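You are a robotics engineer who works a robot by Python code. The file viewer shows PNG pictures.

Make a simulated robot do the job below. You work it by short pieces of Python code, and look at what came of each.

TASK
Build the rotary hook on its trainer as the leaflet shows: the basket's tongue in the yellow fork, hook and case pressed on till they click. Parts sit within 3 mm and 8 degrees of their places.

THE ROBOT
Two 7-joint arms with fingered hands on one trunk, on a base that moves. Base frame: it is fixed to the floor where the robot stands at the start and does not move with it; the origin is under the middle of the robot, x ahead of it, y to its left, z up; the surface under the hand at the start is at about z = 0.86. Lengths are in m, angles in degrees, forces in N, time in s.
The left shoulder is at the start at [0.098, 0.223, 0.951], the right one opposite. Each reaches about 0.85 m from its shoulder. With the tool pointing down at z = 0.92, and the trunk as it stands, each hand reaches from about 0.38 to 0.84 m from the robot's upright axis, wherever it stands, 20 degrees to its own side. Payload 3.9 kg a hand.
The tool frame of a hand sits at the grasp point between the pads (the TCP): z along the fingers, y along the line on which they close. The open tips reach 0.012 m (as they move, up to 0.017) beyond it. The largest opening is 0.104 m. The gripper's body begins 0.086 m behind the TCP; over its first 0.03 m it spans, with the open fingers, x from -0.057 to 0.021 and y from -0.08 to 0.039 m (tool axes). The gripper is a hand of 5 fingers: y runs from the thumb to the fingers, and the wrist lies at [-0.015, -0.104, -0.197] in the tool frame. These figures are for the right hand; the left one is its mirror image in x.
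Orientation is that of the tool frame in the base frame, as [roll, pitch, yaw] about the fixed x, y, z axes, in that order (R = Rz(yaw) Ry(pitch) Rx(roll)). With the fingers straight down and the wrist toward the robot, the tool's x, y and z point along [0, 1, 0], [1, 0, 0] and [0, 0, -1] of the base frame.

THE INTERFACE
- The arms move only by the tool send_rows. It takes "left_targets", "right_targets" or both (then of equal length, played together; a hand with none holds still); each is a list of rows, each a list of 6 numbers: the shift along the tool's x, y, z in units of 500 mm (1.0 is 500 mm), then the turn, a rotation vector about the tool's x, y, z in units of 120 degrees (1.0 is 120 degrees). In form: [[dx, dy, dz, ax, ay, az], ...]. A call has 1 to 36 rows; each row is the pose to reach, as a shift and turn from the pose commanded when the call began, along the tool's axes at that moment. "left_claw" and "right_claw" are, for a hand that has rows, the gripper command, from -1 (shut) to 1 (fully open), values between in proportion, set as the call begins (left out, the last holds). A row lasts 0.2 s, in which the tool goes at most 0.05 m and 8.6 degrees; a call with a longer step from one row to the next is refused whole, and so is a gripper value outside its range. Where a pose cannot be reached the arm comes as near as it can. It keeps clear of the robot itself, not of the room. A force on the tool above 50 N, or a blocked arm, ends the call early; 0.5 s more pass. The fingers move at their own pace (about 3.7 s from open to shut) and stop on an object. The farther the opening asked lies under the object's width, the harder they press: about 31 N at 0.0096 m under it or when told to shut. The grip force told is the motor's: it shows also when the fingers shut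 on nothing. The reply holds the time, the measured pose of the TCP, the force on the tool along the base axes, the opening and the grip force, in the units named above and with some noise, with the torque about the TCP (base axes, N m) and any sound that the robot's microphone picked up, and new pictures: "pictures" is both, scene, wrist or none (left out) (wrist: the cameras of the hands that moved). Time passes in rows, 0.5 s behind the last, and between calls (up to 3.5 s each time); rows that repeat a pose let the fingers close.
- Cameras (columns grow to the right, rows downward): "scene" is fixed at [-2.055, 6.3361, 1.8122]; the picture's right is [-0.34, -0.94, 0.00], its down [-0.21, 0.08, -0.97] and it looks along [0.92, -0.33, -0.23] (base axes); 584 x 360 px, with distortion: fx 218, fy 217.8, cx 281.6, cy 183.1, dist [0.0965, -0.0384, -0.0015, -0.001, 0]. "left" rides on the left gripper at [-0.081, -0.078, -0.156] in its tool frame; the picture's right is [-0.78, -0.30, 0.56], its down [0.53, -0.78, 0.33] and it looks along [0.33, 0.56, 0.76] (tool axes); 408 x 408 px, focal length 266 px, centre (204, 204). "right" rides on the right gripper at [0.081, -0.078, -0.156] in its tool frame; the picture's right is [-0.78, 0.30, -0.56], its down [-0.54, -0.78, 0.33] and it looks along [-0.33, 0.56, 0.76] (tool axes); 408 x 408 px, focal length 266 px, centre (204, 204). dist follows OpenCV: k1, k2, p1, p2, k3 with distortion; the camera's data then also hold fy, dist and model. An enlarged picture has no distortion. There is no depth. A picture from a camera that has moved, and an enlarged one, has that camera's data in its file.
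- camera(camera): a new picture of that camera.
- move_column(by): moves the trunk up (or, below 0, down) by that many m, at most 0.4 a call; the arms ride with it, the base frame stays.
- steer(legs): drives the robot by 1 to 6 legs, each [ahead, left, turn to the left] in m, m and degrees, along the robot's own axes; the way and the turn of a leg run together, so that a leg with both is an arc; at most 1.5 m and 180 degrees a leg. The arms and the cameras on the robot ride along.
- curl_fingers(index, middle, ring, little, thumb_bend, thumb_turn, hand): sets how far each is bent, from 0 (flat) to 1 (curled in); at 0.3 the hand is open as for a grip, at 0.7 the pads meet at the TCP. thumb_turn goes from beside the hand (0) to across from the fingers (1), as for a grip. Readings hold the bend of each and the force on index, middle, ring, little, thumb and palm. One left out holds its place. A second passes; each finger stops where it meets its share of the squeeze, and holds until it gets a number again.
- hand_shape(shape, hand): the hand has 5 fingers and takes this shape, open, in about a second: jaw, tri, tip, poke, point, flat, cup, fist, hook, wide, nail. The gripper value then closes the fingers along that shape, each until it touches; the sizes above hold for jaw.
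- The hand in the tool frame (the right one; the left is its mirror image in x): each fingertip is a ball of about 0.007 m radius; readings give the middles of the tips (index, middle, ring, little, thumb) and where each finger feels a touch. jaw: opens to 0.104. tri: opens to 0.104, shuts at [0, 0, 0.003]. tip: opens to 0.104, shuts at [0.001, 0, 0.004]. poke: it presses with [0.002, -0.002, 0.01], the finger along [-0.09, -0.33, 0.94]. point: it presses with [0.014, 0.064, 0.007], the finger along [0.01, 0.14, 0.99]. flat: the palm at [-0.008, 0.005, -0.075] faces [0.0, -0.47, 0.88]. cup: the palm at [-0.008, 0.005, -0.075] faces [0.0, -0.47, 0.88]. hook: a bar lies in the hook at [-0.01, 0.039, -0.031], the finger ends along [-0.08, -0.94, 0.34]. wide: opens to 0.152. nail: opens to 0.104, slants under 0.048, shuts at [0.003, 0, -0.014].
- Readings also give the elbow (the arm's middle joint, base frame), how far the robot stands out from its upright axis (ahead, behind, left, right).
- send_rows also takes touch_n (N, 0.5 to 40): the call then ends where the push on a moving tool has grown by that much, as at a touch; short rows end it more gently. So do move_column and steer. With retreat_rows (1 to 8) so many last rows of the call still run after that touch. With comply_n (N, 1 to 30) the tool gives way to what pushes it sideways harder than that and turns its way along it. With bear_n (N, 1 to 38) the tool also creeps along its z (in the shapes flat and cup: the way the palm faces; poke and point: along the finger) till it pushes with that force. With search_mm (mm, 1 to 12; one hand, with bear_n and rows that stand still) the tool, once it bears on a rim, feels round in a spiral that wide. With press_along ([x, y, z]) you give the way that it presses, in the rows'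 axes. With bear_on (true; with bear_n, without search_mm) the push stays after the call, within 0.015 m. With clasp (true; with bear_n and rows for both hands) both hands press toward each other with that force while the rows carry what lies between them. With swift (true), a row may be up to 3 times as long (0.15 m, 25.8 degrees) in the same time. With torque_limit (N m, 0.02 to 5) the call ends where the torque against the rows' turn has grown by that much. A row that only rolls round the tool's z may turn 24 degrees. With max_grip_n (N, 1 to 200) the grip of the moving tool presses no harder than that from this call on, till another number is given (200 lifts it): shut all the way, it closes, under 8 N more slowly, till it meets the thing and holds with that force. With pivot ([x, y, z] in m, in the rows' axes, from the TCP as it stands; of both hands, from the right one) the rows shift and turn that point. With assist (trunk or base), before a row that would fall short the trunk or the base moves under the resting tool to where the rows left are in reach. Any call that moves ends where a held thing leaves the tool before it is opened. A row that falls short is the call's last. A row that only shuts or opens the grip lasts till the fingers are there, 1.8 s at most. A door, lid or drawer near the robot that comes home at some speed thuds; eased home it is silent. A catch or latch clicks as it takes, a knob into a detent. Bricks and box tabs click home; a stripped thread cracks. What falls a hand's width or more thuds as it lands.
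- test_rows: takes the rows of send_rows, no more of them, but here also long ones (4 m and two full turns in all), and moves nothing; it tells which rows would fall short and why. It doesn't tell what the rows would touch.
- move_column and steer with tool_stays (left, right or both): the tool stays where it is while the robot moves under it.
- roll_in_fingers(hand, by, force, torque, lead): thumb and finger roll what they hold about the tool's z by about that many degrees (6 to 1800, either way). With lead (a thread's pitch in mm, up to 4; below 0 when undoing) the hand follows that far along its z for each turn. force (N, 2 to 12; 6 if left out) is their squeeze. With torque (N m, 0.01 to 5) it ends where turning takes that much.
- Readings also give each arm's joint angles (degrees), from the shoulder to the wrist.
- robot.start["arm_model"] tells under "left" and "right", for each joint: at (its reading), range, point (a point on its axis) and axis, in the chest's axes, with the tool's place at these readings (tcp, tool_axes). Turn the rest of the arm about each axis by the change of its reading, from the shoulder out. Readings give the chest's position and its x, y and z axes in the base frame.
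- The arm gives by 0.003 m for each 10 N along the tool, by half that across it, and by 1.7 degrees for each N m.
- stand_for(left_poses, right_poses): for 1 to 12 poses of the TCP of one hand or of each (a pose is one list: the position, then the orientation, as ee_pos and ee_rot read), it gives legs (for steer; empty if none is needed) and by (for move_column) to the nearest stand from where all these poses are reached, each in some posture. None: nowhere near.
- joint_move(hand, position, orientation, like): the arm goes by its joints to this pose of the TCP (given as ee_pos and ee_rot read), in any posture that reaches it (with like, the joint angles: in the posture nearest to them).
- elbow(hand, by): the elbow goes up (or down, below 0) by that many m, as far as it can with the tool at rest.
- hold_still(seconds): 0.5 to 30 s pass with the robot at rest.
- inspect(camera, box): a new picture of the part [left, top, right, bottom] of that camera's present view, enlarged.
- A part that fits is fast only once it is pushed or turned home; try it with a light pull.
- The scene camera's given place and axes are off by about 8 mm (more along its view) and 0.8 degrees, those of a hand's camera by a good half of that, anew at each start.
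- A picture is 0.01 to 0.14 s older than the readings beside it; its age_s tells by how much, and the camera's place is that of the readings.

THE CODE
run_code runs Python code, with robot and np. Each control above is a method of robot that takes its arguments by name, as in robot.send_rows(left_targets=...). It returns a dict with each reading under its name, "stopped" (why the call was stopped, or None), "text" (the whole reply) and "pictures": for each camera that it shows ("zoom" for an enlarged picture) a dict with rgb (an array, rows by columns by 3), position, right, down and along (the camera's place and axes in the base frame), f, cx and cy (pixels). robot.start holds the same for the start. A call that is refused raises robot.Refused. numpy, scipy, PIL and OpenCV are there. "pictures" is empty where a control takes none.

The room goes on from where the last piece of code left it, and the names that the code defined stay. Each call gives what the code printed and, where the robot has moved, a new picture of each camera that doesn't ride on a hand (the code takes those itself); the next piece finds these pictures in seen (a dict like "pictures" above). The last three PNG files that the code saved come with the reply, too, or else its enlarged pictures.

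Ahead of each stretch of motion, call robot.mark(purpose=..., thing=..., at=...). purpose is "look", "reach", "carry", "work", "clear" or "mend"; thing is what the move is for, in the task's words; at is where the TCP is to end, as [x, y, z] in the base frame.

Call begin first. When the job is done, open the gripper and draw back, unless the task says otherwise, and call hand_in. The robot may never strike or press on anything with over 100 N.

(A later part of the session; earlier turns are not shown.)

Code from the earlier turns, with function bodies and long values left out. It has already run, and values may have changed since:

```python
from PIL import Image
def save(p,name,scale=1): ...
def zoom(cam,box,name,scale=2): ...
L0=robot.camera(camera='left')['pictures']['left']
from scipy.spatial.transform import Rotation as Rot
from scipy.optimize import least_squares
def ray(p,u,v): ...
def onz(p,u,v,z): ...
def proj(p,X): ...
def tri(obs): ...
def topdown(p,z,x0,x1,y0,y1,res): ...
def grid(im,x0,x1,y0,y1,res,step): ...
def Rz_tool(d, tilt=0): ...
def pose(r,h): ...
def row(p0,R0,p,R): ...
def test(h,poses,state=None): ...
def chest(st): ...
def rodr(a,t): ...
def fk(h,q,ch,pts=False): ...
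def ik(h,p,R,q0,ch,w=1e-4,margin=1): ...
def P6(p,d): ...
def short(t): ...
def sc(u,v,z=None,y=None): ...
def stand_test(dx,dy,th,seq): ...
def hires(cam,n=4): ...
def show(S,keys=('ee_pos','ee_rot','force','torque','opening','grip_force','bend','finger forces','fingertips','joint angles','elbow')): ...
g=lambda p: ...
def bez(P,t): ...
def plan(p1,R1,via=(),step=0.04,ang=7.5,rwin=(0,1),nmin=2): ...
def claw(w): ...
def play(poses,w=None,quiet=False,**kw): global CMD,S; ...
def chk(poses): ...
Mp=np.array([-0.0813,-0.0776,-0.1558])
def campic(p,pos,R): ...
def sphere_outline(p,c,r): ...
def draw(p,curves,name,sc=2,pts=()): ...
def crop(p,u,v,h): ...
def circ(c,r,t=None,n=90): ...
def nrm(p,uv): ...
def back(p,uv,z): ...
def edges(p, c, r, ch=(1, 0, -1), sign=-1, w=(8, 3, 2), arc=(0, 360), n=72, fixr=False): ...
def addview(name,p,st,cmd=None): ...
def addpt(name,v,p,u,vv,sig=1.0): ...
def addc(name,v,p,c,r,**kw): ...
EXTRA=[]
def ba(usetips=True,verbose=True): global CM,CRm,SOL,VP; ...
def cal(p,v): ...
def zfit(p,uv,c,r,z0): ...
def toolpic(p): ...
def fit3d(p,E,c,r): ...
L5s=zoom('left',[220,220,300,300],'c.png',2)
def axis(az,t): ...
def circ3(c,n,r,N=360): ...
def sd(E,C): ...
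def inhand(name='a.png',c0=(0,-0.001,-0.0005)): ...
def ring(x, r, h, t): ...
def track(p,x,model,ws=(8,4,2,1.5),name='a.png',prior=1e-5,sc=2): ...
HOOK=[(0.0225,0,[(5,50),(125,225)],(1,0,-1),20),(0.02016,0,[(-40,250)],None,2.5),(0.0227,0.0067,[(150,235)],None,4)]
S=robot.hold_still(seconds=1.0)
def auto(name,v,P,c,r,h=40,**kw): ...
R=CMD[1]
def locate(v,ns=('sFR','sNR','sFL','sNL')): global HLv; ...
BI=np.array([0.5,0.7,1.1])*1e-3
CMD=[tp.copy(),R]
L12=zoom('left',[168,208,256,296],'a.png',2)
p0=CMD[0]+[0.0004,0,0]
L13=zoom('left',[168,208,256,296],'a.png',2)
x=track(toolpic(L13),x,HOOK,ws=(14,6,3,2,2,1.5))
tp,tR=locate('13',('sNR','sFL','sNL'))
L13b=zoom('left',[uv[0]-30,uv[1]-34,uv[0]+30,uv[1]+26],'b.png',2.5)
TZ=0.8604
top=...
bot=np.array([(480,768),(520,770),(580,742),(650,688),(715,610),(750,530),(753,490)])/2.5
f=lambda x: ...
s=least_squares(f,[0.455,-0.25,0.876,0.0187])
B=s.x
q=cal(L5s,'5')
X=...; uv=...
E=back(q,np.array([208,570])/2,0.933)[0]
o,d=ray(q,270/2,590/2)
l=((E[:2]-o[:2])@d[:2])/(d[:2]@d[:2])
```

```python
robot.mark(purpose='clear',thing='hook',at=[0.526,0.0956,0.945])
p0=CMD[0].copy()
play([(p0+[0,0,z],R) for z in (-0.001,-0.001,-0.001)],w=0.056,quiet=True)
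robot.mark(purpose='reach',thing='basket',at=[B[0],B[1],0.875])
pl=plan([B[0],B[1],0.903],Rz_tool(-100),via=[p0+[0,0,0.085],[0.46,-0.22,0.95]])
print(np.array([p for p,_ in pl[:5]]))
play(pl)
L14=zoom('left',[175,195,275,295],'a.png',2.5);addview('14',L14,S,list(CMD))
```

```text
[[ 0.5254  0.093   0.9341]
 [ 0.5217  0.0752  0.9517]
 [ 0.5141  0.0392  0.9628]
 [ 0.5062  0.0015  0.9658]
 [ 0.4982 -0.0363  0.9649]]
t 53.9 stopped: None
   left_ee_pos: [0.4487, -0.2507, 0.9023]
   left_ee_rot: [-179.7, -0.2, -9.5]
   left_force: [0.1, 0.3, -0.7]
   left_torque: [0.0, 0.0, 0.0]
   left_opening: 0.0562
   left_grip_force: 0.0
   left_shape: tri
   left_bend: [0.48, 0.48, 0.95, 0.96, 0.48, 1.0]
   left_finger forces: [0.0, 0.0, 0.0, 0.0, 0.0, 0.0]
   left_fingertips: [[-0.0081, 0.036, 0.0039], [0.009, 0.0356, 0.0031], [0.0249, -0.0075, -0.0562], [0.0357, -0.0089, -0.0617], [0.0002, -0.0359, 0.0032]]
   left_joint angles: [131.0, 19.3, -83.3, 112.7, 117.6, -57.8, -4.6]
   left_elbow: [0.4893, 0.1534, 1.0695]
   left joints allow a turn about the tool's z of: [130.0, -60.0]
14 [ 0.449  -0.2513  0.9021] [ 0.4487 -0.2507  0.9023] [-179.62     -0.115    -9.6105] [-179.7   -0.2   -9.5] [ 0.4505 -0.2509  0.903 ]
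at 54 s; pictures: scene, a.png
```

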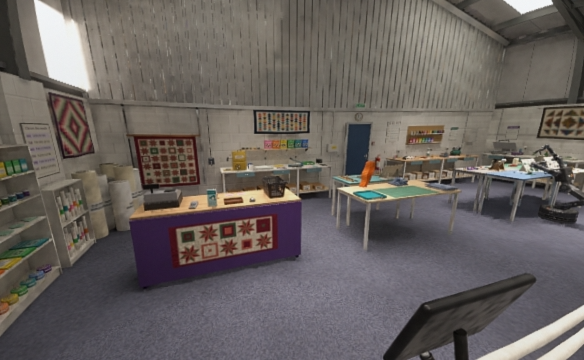

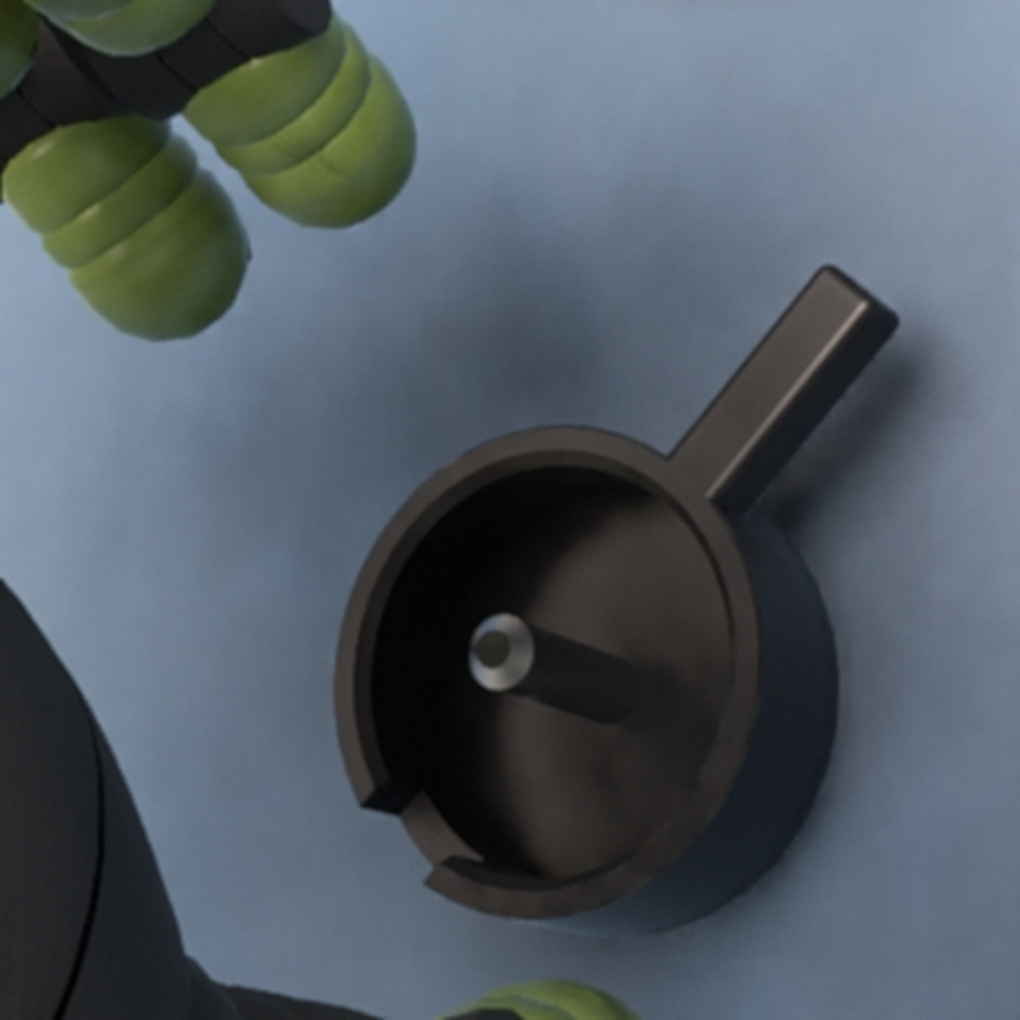

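```python
ba(True,False)
L14z=zoom('left',[200,215,275,290],'b.png',2.5)
q=cal(L14z,'14')
im1=addc('bask','14',q,[B[0],B[1],0.8752],0.0186,w=(14,6,3,2),arc=[(-150,-10),(40,170)])
im2=addc('baskb','14',q,[B[0],B[1],0.8608],0.0186,ch=(-1,-1,-1),w=(12,5,3,2),arc=(55,185),fixr=True)
im3=addc('bask','13',cal(L13b,'13'),B[:3],0.0186,w=(4,3,2),arc=[(-150,-10),(40,170)])
im4=addc('baskb','13',cal(L13b,'13'),[B[0],B[1],0.8608],0.0186,ch=(-1,-1,-1),w=(4,3,2),arc=(20,170),fixr=True)
EXTRA.append(lambda s:(s['bask'][[0,1,3]]-s['baskb'][[0,1,3]])/5e-5)
ba(True,False);print(SOL['bask'],SOL['baskb'],VP['14'][0],CM-Mp)
Image.fromarray(np.hstack([im1,im2,im3,im4])).save('a.png')
q=cal(L14,'14');Bk=SOL['bask']
for n,uv in dict(t1=(668,456),t2=(826,266),t3=(712,498),t4=(866,301),n1=(362,805),n2=(425,881),n1i=(392,783),n2i=(452,857)).items():
    X=back(q,np.array(uv)/2.5,Bk[2])[0]-Bk[:3];print(n,Rot.from_euler('z',167.4,degrees=True).apply(X)[:2]*1e3)
def vert(q,uv,xy):
    o,d=ray(q,*uv);l=((xy[:2]-o[:2])@d[:2])/(d[:2]@d[:2]);return o+d*l
print('post top',vert(q,(492/2.5,649/2.5),Bk)-Bk[:3],'floor',vert(q,(611/2.5,688/2.5),Bk)-Bk[:3])
print('notch floor',vert(q,(398/2.5,814/2.5),back(q,np.array([362,805])/2.5,Bk[2])[0])-Bk[:3])
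print('post r',np.linalg.norm(np.diff(back(q,np.array([[507,614],[498,691]])/2.5,Bk[2]+0.005),axis=0))/2,'inner r',np.linalg.norm(back(q,np.array([[372,680],[560,466]])/2.5,Bk[2]-0.001)[:,:2]-Bk[:2],axis=1))
print('in tool',VP['14'][1].inv().apply(Bk[:3]-VP['14'][0]))
```

```text
bask 14 [ 0.4503 -0.251   0.8752] 0.01872 54
baskb 14 [ 0.4504 -0.2511  0.8608] 0.0186 23
bask 13 [ 0.4505 -0.2514  0.8747] 0.0189 51
baskb 13 [ 0.4508 -0.2509  0.8608] 0.0186 10
[ 0.4507 -0.2517  0.8739  0.0189] [ 0.4508 -0.2517  0.8598  0.0188] [ 0.4488 -0.251   0.9023] [0.0037 0.0005 0.0007]
t1 [18.8303  2.5945]
t2 [37.8436  2.2174]
t3 [18.7646 -2.5893]
t4 [37.6967 -2.2807]
n1 [-18.1702   4.4072]
n2 [-18.2318  -4.0272]
n1i [-15.118    3.5453]
n2i [-15.3342  -4.5305]
post top [-0.     -0.      0.0071] floor [-0.0001 -0.0001 -0.0117]
notch floor [ 0.0187 -0.0003 -0.0053]
post r 0.002907542563030113 inner r [0.0159 0.0159]
in tool [0.0019 0.0005 0.0284]
at 54 s; pictures: b.png, a.png
```

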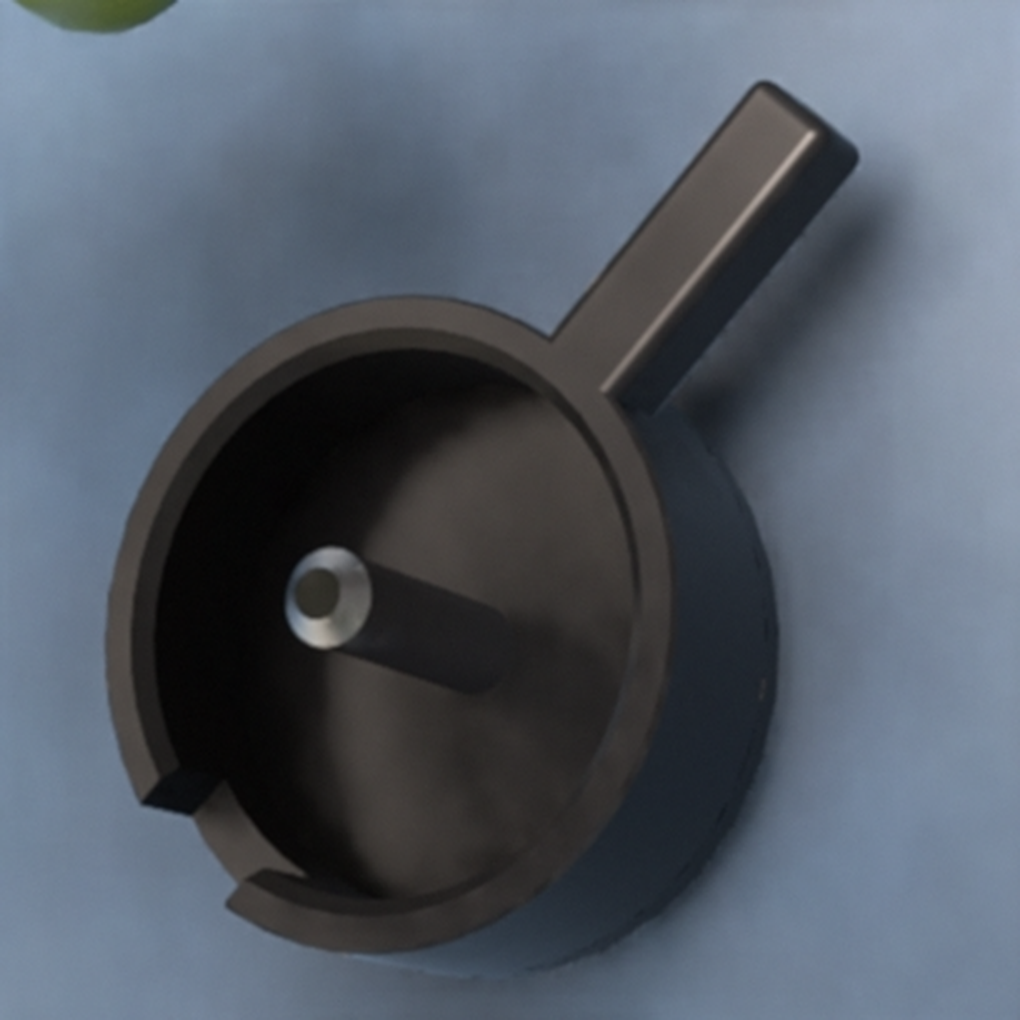

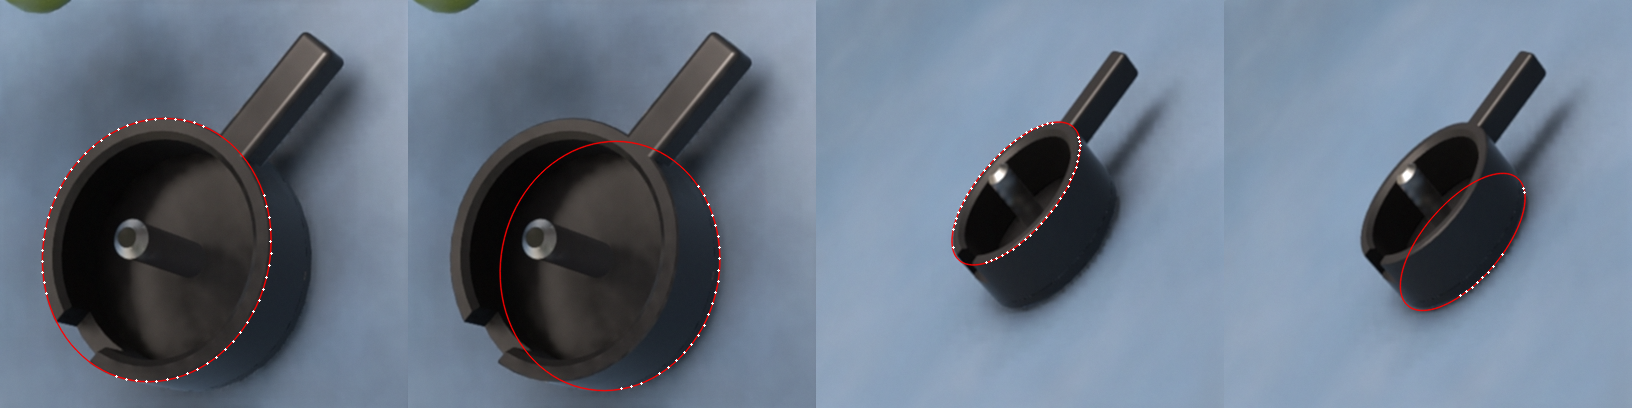

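```python
R=CMD[1];tR=VP['14'][1]
p=CMD[0]+tR.apply([0.0015,0.0008,0.0281])
play(plan(p,R,via=[p+[0,0,0.02]],step=0.012),quiet=True)
BASK=[(0.0188,0,[(5,140),(175,225)],(1,0,-1),20),(0.0170,0,[(5,140)],None,2.0),(0.0188,0.0141,[(180,235)],None,3),(0.00285,-0.0056,[(0,360)],(1,1,1),3)]
L15=zoom('left',[168,198,266,296],'a.png',2)
x=track(toolpic(L15),[0.0004,0,0.0003,0,0],BASK,ws=(14,6,3,2,2,1.5))
print(S['left_ee_pos'])
```

```text
centre mm [ 0.16  1.49 -0.08] tilt [-0.25  0.53] mad 2e-05 [56, 35, 19, 120]
[0.4508, -0.2517, 0.8738]
at 56 s; pictures: scene, a.png
```

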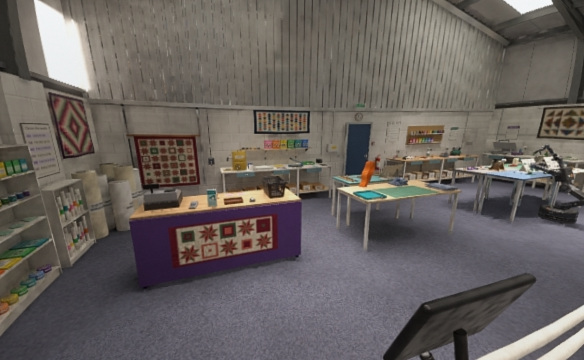

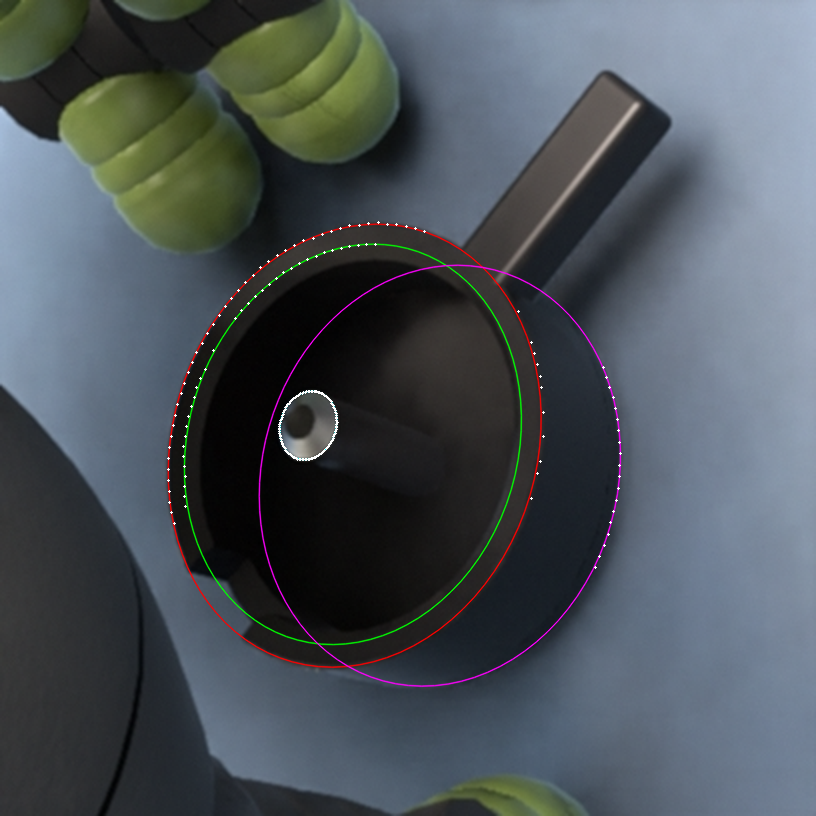

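```python
p=CMD[0]+tR.apply([0,0.0013,0])
play([(p,R)]*7,w=0.0252)
L15=zoom('left',[168,198,266,296],'a.png',2)
BASK=[(0.0188,0,[(5,50),(125,140),(175,225)],(1,0,-1),20),(0.0170,0,[(5,140)],None,2.0),(0.0188,0.0141,[(180,215)],None,3),(0.00285,-0.0056,[(0,360)],(1,1,1),6)]
x=track(toolpic(L15),[0.0004,0,0.0,0,0],BASK,ws=(14,6,3,2,2,1.5))
```

```text
t 57.7 stopped: None
   left_ee_pos: [0.4506, -0.2518, 0.8736]
   left_ee_rot: [-179.7, 0.0, -10.2]
   left_force: [-0.3, 0.7, 0.5]
   left_mean force: [0.07, 0.12, 0.16]
   left_torque: [0.01, 0.01, -0.03]
   left_opening: 0.0303
   left_grip_force: 14.3
   left_shape: tri
   left_bend: [0.58, 0.6, 1.0, 1.0, 0.57, 1.0]
   left_finger forces: [5.3, 4.1, 0.0, 0.1, 9.3, 0.0]
   left_fingertips: [[-0.0091, 0.0212, 0.0041], [0.0088, 0.0209, 0.0046], [0.0254, -0.006, -0.0654], [0.0363, -0.0064, -0.0697], [-0.0001, -0.0247, 0.0034]]
   left_touch: [[-0.0078, 0.0173, 0.0045], [0.0073, 0.0168, 0.0031], -, -, [-0.0011, -0.0184, 0.0032]]
   left_joint angles: [128.0, 19.3, -85.5, 114.4, 113.9, -55.6, -4.6]
   left_elbow: [0.4966, 0.149, 1.0547]
   left joints allow a turn about the tool's z of: [130.0, -70.0]
centre mm [-0.67  0.87 -0.5 ] tilt [ 0.47 -0.32] mad 2.1e-05 [28, 28, 12, 120]
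at 58 s; pictures: scene, a.png
```

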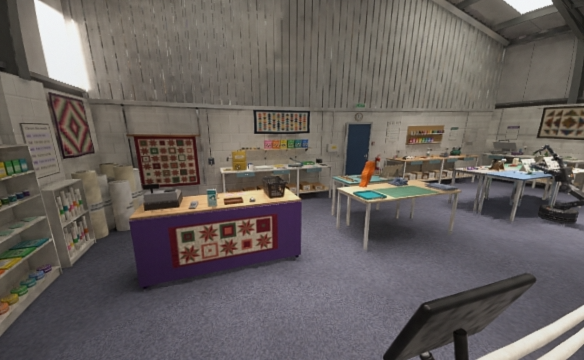

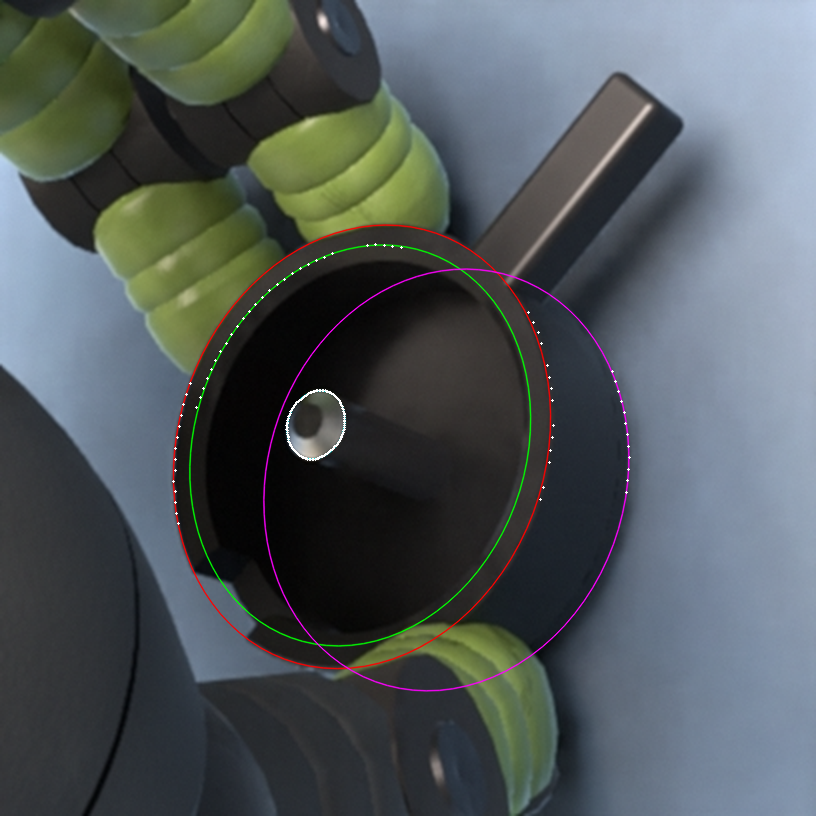

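```python
SH=SOL['shaft'][:3].copy()
R=Rz_tool(65.6);tgt=np.r_[SH[:2],0.951]-R.apply([x[0],x[1],0])
pl=plan(tgt,R,via=[CMD[0]+[0,0,0.06],[0.515,-0.04,0.958]],ang=8.3,rwin=(0.02,1))
t=chk(pl);print(len(pl),t)
if t.startswith('every'):
    robot.mark(purpose='carry',thing='basket',at=[SH[0],SH[1],0.932])
    play(pl)
    L16=zoom('left',[168,198,266,296],'b.png',2.5)
    x=track(toolpic(L16),x,BASK,ws=(14,6,3,2,2,1.5))
    tp,tR=locate('16')
```

```text
23 every row is in reach
t 63.6 stopped: None
   left_ee_pos: [0.5248, 0.0966, 0.9499]
   left_ee_rot: [179.7, 0.0, 155.7]
   left_force: [0.1, 0.0, -0.8]
   left_torque: [0.0, -0.01, 0.0]
   left_opening: 0.0295
   left_grip_force: 14.1
   left_shape: tri
   left_bend: [0.58, 0.6, 1.0, 1.0, 0.58, 1.0]
   left_finger forces: [7.5, 5.4, 0.1, 0.0, 12.6, 0.0]
   left_fingertips: [[-0.0091, 0.0212, 0.0041], [0.0088, 0.0209, 0.0046], [0.0253, -0.0062, -0.0647], [0.037, -0.0064, -0.0699], [0.0012, -0.023, 0.0031]]
   left_touch: [[-0.0076, 0.0174, 0.0043], [0.0059, 0.0158, 0.0037], -, -, [-0.0001, -0.0177, 0.0026]]
   left_joint angles: [161.7, 46.3, -109.4, 122.5, 102.8, -115.3, 129.2]
   left_elbow: [0.3478, 0.2857, 1.1376]
   left joints allow a turn about the tool's z of: [270.0, -60.0]
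centre mm [-0.02  1.45  0.16] tilt [ 1.04 -0.55] mad 2.3e-05 [16, 16, 6, 115]
16 [0.526  0.0947 0.9501] [0.5248 0.0966 0.9499] [179.9014   0.0871 155.7354] [179.7   0.  155.7] [0.5268 0.0952 0.951 ]
located 3 screws [0.5258 0.0956 0.9502] [179.78   0.05 155.67] cost 0.7
at 64 s; pictures: scene, b.png, a.png
```

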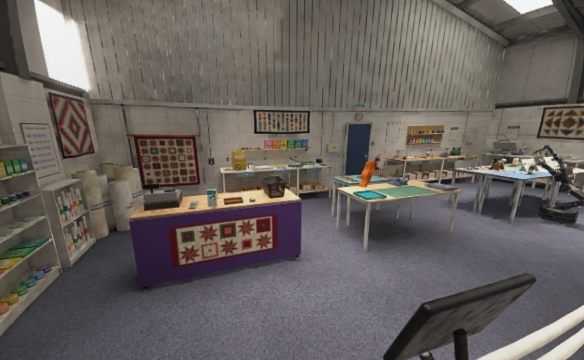

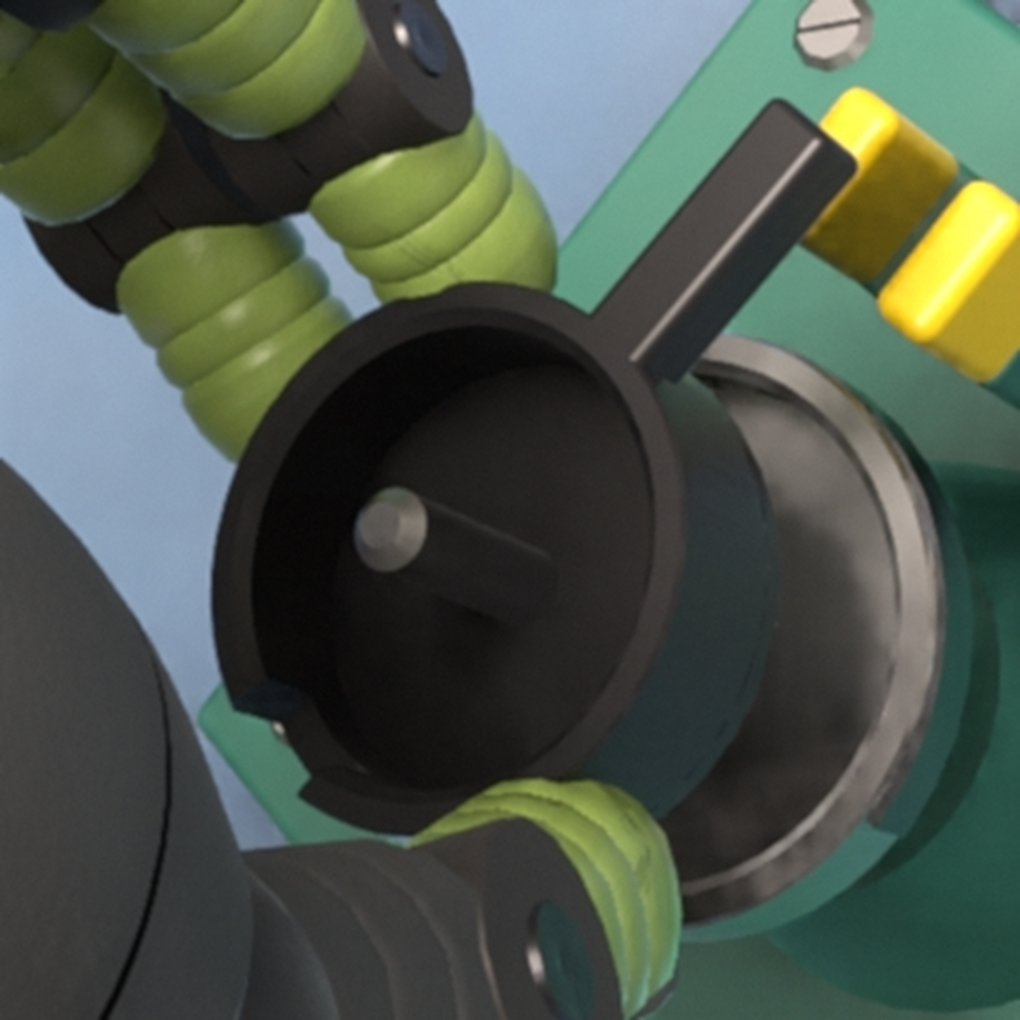

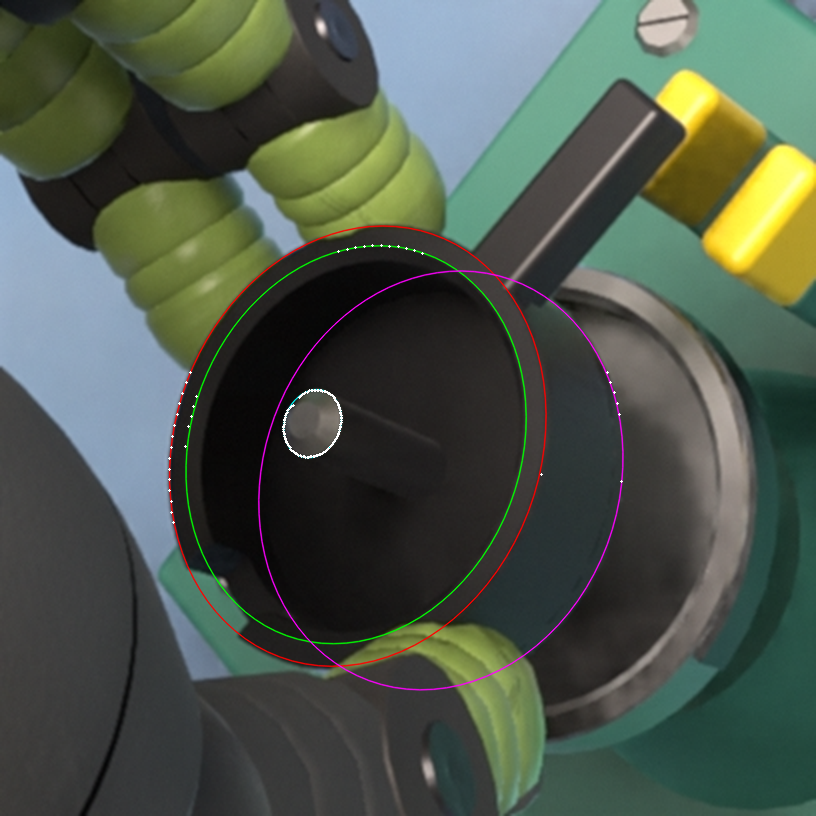

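```python
ba(True,False);print(CM-Mp)
tp,tR=VP['16'];SH=SOL['shaft'][:3].copy();TRr=Rot.from_euler('z',-1.77,degrees=True)
def tr(X): return TRr.inv().apply(np.array(X)-np.r_[SH[:2],0])*1e3
q=cal(L16,'16')
c,r,E=edges(q,np.r_[SH[:2],0.9228],0.02016,ch=(1,1,1),sign=1,w=(3,2),arc=(-120,20),fixr=True);print('hook',tr(c),len(E))
print('band',(lambda X:np.degrees(np.arctan2(X[1],X[0])))(tr(back(q,np.array([872,824])/2.5,0.922)[0])))
BASK2=[(0.0188,0,[(5,140)],(-1,-1,-1),20),(0.0188,0,[(175,235)],(3,0,-2),3),(0.0170,0,[(5,230)],(-2,-2,-2),2.0),(0.0188,0.0141,[(175,235)],(-1,-1,-1),3),(0.00285,-0.0056,[(0,360)],(1,1,1),6)]
x=track(toolpic(L16),x,BASK2,ws=(3,2,2,1.5))
def onplane(p,uv,x,h=0):
    n=np.array([x[3],x[4],1.]);n/=np.linalg.norm(n);o,d=ray(p,*uv);return o+d*((x[:3]+h*n-o)@n)/(d@n)
nn=np.array([x[3],x[4],1.])
print('top',tr(tp+tR.apply(x[:3])),'bottom',tr(tp+tR.apply(x[:3]+0.0142*nn)))
for n,uv in dict(t1=(591,314),t2=(776,99),t3=(637,360),t4=(821,137),n1=(235,710),n2=(299,795)).items():
    print(n,tr(tp+tR.apply(onplane(toolpic(L16),np.array(uv)/2.5,x))))
print('fork R top',tr(back(q,np.array([950,260])/2.5,0.9333)[0]))
```

```text
[0.0036 0.0004 0.0006]
hook [ -0.1183   0.1153 922.8   ] 18
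band -88.33495156090012
centre mm [0.28 1.84 0.81] tilt [ 1.11 -0.17] mad 1.9e-05 [41, 6, 59, 8, 115]
top [ -1.6395   1.66   949.3494] bottom [ -1.8795   1.7714 935.1491]
t1 [ 17.4315   3.6315 949.0425]
t2 [ 36.6686   2.8388 948.7111]
t3 [ 17.2591  -1.5224 949.005 ]
t4 [ 36.5375  -1.7973 948.677 ]
n1 [-20.0078   6.1339 949.695 ]
n2 [-20.2586  -2.2675 949.6333]
fork R top [ 35.0766  -6.4473 933.3   ]
at 64 s; pictures: a.png
```

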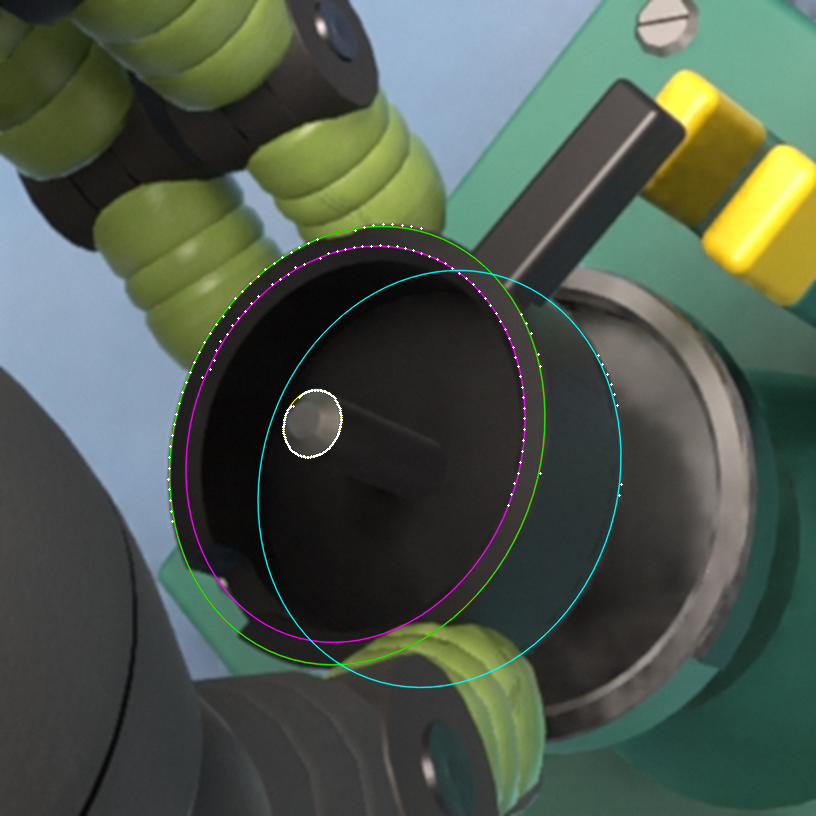

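```python
R=Rz_tool(67.0);p=CMD[0]+TRr.apply([0.00175,-0.0015,-0.0092])
play([(p+[0,0,0.005],R),(p+[0,0,0.002],R),(p,R)])
L17=zoom('left',[168,198,266,296],'b.png',2.5)
x=track(toolpic(L17),x,BASK2,ws=(6,3,2,2,1.5))
tp,tR=locate('17',('sFR','sNR','sFL'))
nn=np.array([x[3],x[4],1.])
print('top',tr(tp+tR.apply(x[:3])),'bottom',tr(tp+tR.apply(x[:3]+0.0142*nn)))
for n,uv in dict(t2=(776,99),t4=(821,137)).items():
    print(n,tr(tp+tR.apply(onplane(toolpic(L17),np.array(uv)/2.5,x))))
```

```text
t 64.5 stopped: None
   left_ee_pos: [0.5265, 0.0947, 0.9408]
   left_ee_rot: [179.9, 0.1, 156.8]
   left_force: [0.0, 0.1, -0.4]
   left_torque: [0.01, 0.0, 0.0]
   left_opening: 0.0292
   left_grip_force: 13.2
   left_shape: tri
   left_bend: [0.59, 0.6, 1.0, 1.0, 0.58, 1.0]
   left_finger forces: [7.1, 5.0, 0.0, 0.1, 11.6, 0.0]
   left_fingertips: [[-0.0091, 0.0212, 0.0041], [0.0088, 0.0209, 0.0046], [0.0253, -0.0062, -0.0647], [0.037, -0.0064, -0.0699], [0.0012, -0.023, 0.0031]]
   left_touch: [[-0.008, 0.0179, 0.0044], [0.0073, 0.0159, 0.0038], -, -, [-0.0009, -0.0174, 0.004]]
   left_joint angles: [160.6, 45.9, -110.0, 122.9, 102.5, -114.8, 131.2]
   left_elbow: [0.3522, 0.2796, 1.1361]
   left joints allow a turn about the tool's z of: [280.0, -60.0]
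centre mm [0.43 1.67 1.15] tilt [0.9  0.54] mad 2e-05 [42, 5, 59, 5, 117]
17 [0.5277 0.0956 0.9417] [0.5265 0.0947 0.9408] [179.9157   0.0125 156.8625] [179.9   0.1 156.8] [0.5285 0.0936 0.9418]
located 3 screws [0.5276 0.0944 0.9413] [179.88   0.07 156.87] cost 1.7
top [  0.1593   0.3795 940.1995] bottom [  0.0281   0.6048 925.9995]
t2 [ 38.6272   2.4663 939.8772]
t4 [ 38.5907  -2.1421 939.8044]
at 65 s; pictures: scene, b.png, a.png
```

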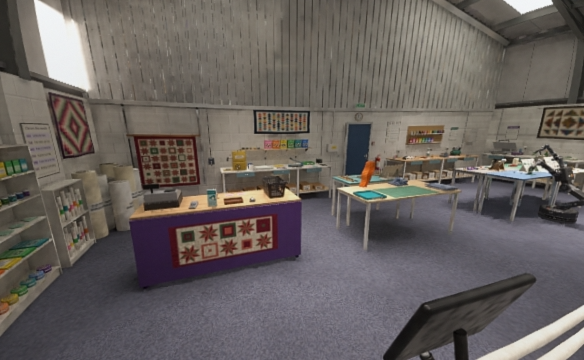

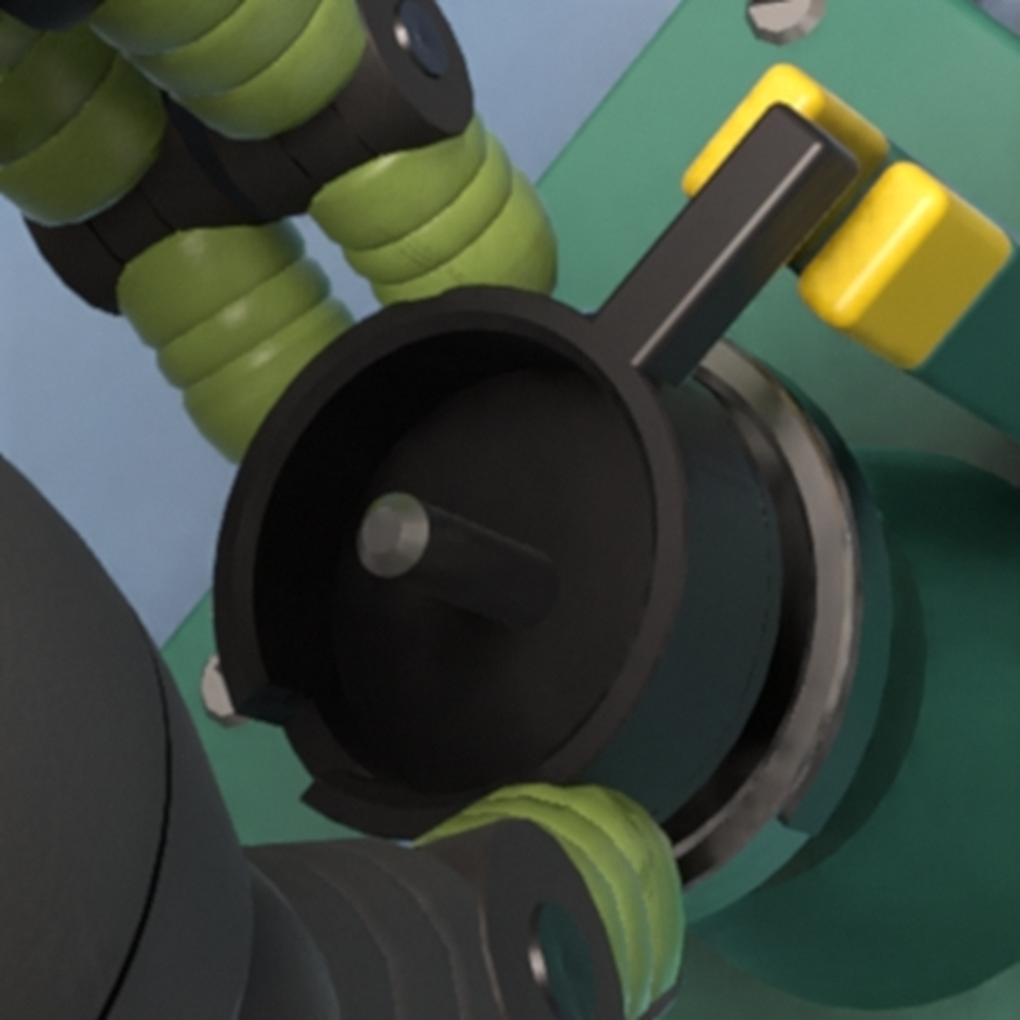

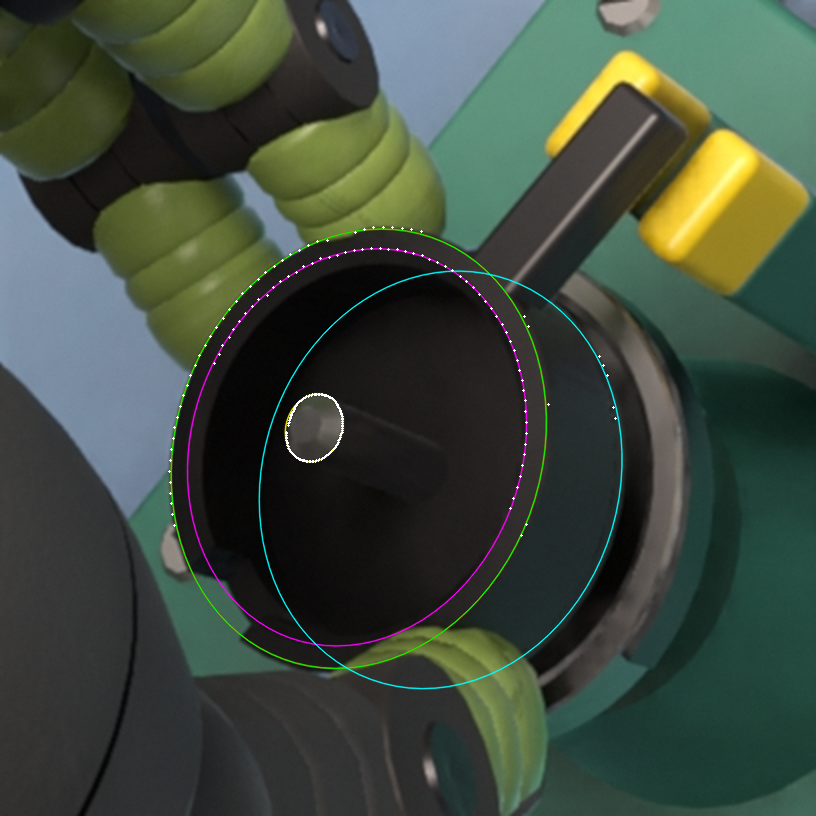

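```python
p0=CMD[0].copy()
play([(p0+[0,0,-z],R) for z in (0.002,0.004,0.006,0.0075,0.009)],touch_n=4)
L18=zoom('left',[168,198,266,296],'b.png',2.5)
x=track(toolpic(L18),x,BASK2,ws=(8,3,2,2,1.5))
tp,tR=locate('18',('sFR','sNR','sFL'))
nn=np.array([x[3],x[4],1.])
print('top',tr(tp+tR.apply(x[:3])),'bottom',tr(tp+tR.apply(x[:3]+0.0142*nn)))
```

```text
t 66.3 stopped: stopped in row 5 (left hand): the force on the tool changed by as much as was asked; the commanded pose now lies on the row's line, as far along as the tool got
   left_ee_pos: [0.5267, 0.0956, 0.9348]
   left_ee_rot: [179.9, 0.1, 156.8]
   left_force: [-0.2, 0.2, 0.5]
   left_torque: [0.0, -0.02, -0.01]
   left_opening: 0.0298
   left_grip_force: 17.8
   left_shape: tri
   left_bend: [0.59, 0.6, 1.0, 1.0, 0.58, 1.0]
   left_finger forces: [9.7, 6.7, 0.0, 0.0, 15.2, 0.0]
   left_fingertips: [[-0.0091, 0.0212, 0.0041], [0.0086, 0.0196, 0.0026], [0.0253, -0.0062, -0.0647], [0.037, -0.0064, -0.0699], [0.0004, -0.0232, 0.0029]]
   left_touch: [[-0.0099, 0.0167, 0.0036], [0.0079, 0.0154, 0.0039], -, -, [-0.0009, -0.018, 0.0033]]
   left_joint angles: [159.9, 46.2, -110.2, 123.8, 101.9, -114.3, 132.0]
   left_elbow: [0.3518, 0.2831, 1.1369]
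   left joints allow a turn about the tool's z of: [280.0, -60.0]
   stopped in row 5 (left hand): the force on the tool changed by as much as was asked; the commanded pose now lies on the row's line, as far along as the tool got
centre mm [-3.95 -3.44 -6.71] tilt [-1.72  2.62] mad 6.4e-05 [44, 0, 30, 14, 14]
18 [0.5265 0.0946 0.9338] [0.5267 0.0956 0.9348] [179.9698   0.0336 156.9719] [179.9   0.1 156.8] [0.5267 0.0956 0.9348]
located 2 screws [0.5271 0.0952 0.934 ] [179.93   0.07 156.88] cost 0.5
top [  1.7759  -5.1981 940.7318] bottom [  2.4319  -4.7382 926.5332]
at 66 s; pictures: scene, b.png, a.png
```

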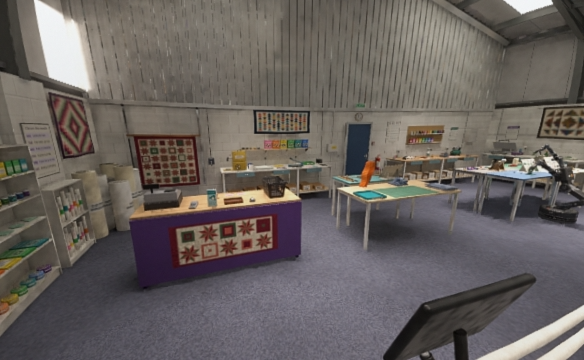

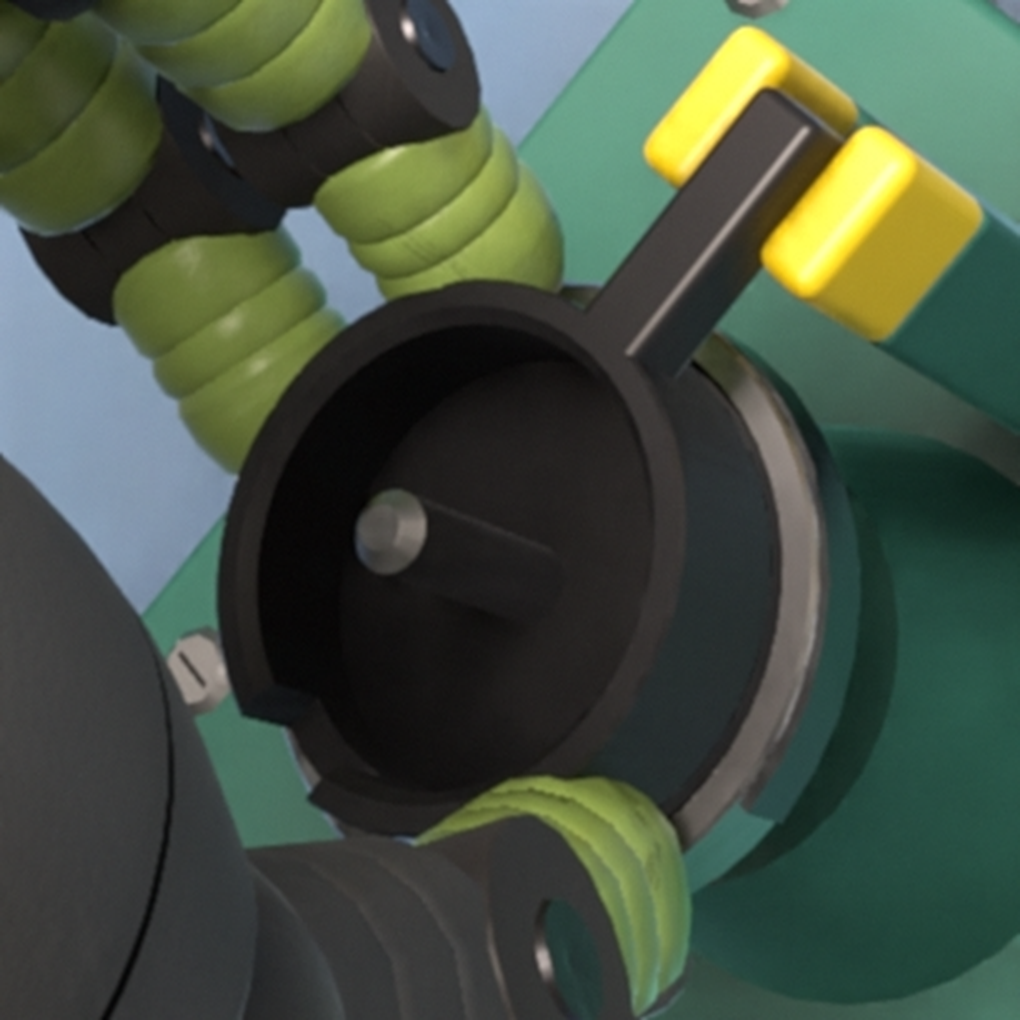

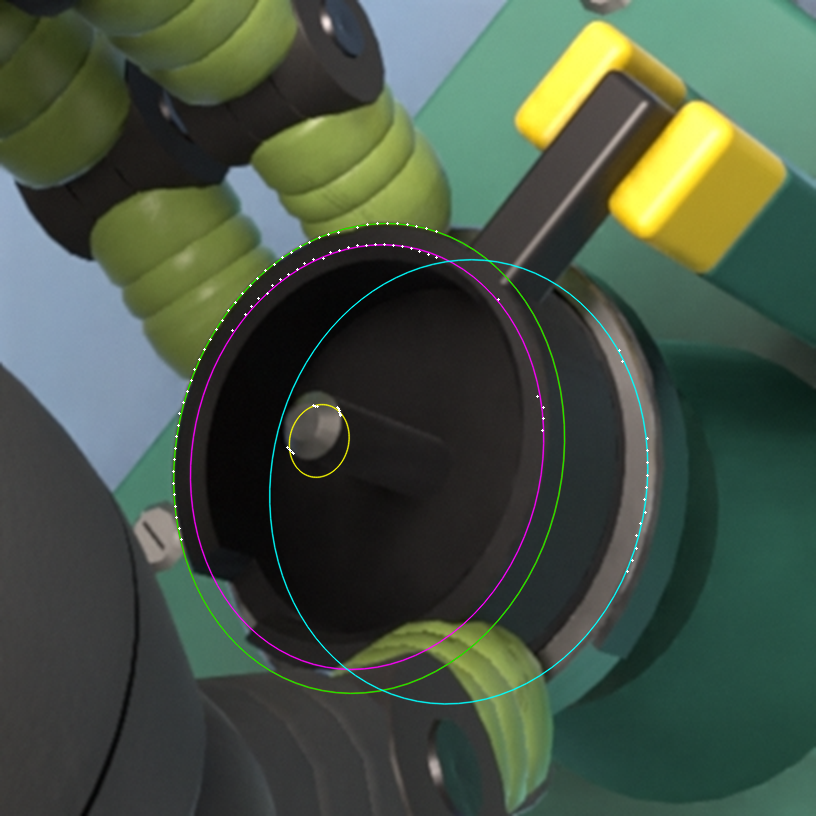

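```python
BASK3=[(0.0188,0,[(5,140)],(-1,-1,-1),20),(0.0170,0,[(5,230)],(-2,-2,-2),2.0),(0.00285,-0.0056,[(0,360)],(1,1,1),20)]
x=track(toolpic(L18),[0,0.0015,0.0005,0,0],BASK3,ws=(4,3,2,2,1.5),prior=1e-3)
nn=np.array([x[3],x[4],1.]);top=tr(tp+tR.apply(x[:3]))
print('top',top,'bottom',tr(tp+tR.apply(x[:3]+0.0142*nn)))
if top[2]<935.5:
    CMD=[np.r_[p0[:2],0.9345],R]
    robot.mark(purpose='clear',thing='basket',at=[SH[0],SH[1],0.96])
    play([tuple(CMD)]*3,w=0.046)
    L19=zoom('left',[168,198,266,296],'b.png',2.5)
    tp,tR=locate('19',('sFR','sNR','sFL'))
    x=track(toolpic(L19),np.r_[tR.inv().apply(np.r_[SH[:2],0.932]-tp),0,0],BASK3,ws=(6,3,2,2,1.5),prior=1e-3)
    print('top',tr(tp+tR.apply(x[:3])))
```

```text
centre mm [0.08 1.66 0.67] tilt [-0.77  0.18] mad 2e-05 [44, 54, 120]
top [ -0.1116   1.0227 933.3536] bottom [  0.1052   1.0041 919.1539]
t 68.2 stopped: None
   left_ee_pos: [0.527, 0.0949, 0.9339]
   left_ee_rot: [179.9, 0.1, 156.8]
   left_force: [-0.5, 0.2, -1.1]
   left_mean force: [-0.21, 0.47, 0.36]
   left_torque: [0.03, -0.02, 0.0]
   left_opening: 0.0462
   left_grip_force: 0.1
   left_shape: tri
   left_bend: [0.53, 0.52, 0.95, 0.96, 0.52, 1.0]
   left_finger forces: [0.0, 0.0, 0.0, 0.0, 0.1, 0.0]
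   left_fingertips: [[-0.0094, 0.0302, 0.0043], [0.0081, 0.0292, 0.004], [0.0253, -0.0072, -0.0563], [0.036, -0.0075, -0.0617], [-0.0002, -0.0311, 0.0034]]
   left_joint angles: [159.8, 46.1, -110.2, 123.7, 101.9, -114.3, 132.0]
   left_elbow: [0.3518, 0.2831, 1.1369]
   left joints allow a turn about the tool's z of: [280.0, -60.0]
19 [0.5276 0.0955 0.9329] [0.527  0.0949 0.9339] [179.8636   0.0053 156.9469] [179.9   0.1 156.8] [0.5285 0.0936 0.9345]
located 2 screws [0.5277 0.0946 0.9339] [179.9    0.06 156.87] cost 1.1
centre mm [-2.33 -1.86 -3.59] tilt [-4.43 -1.63] mad 6.1e-05 [39, 16, 65]
top [  1.4903  -3.6865 937.4629]
at 68 s; pictures: scene, b.png, a.png
```

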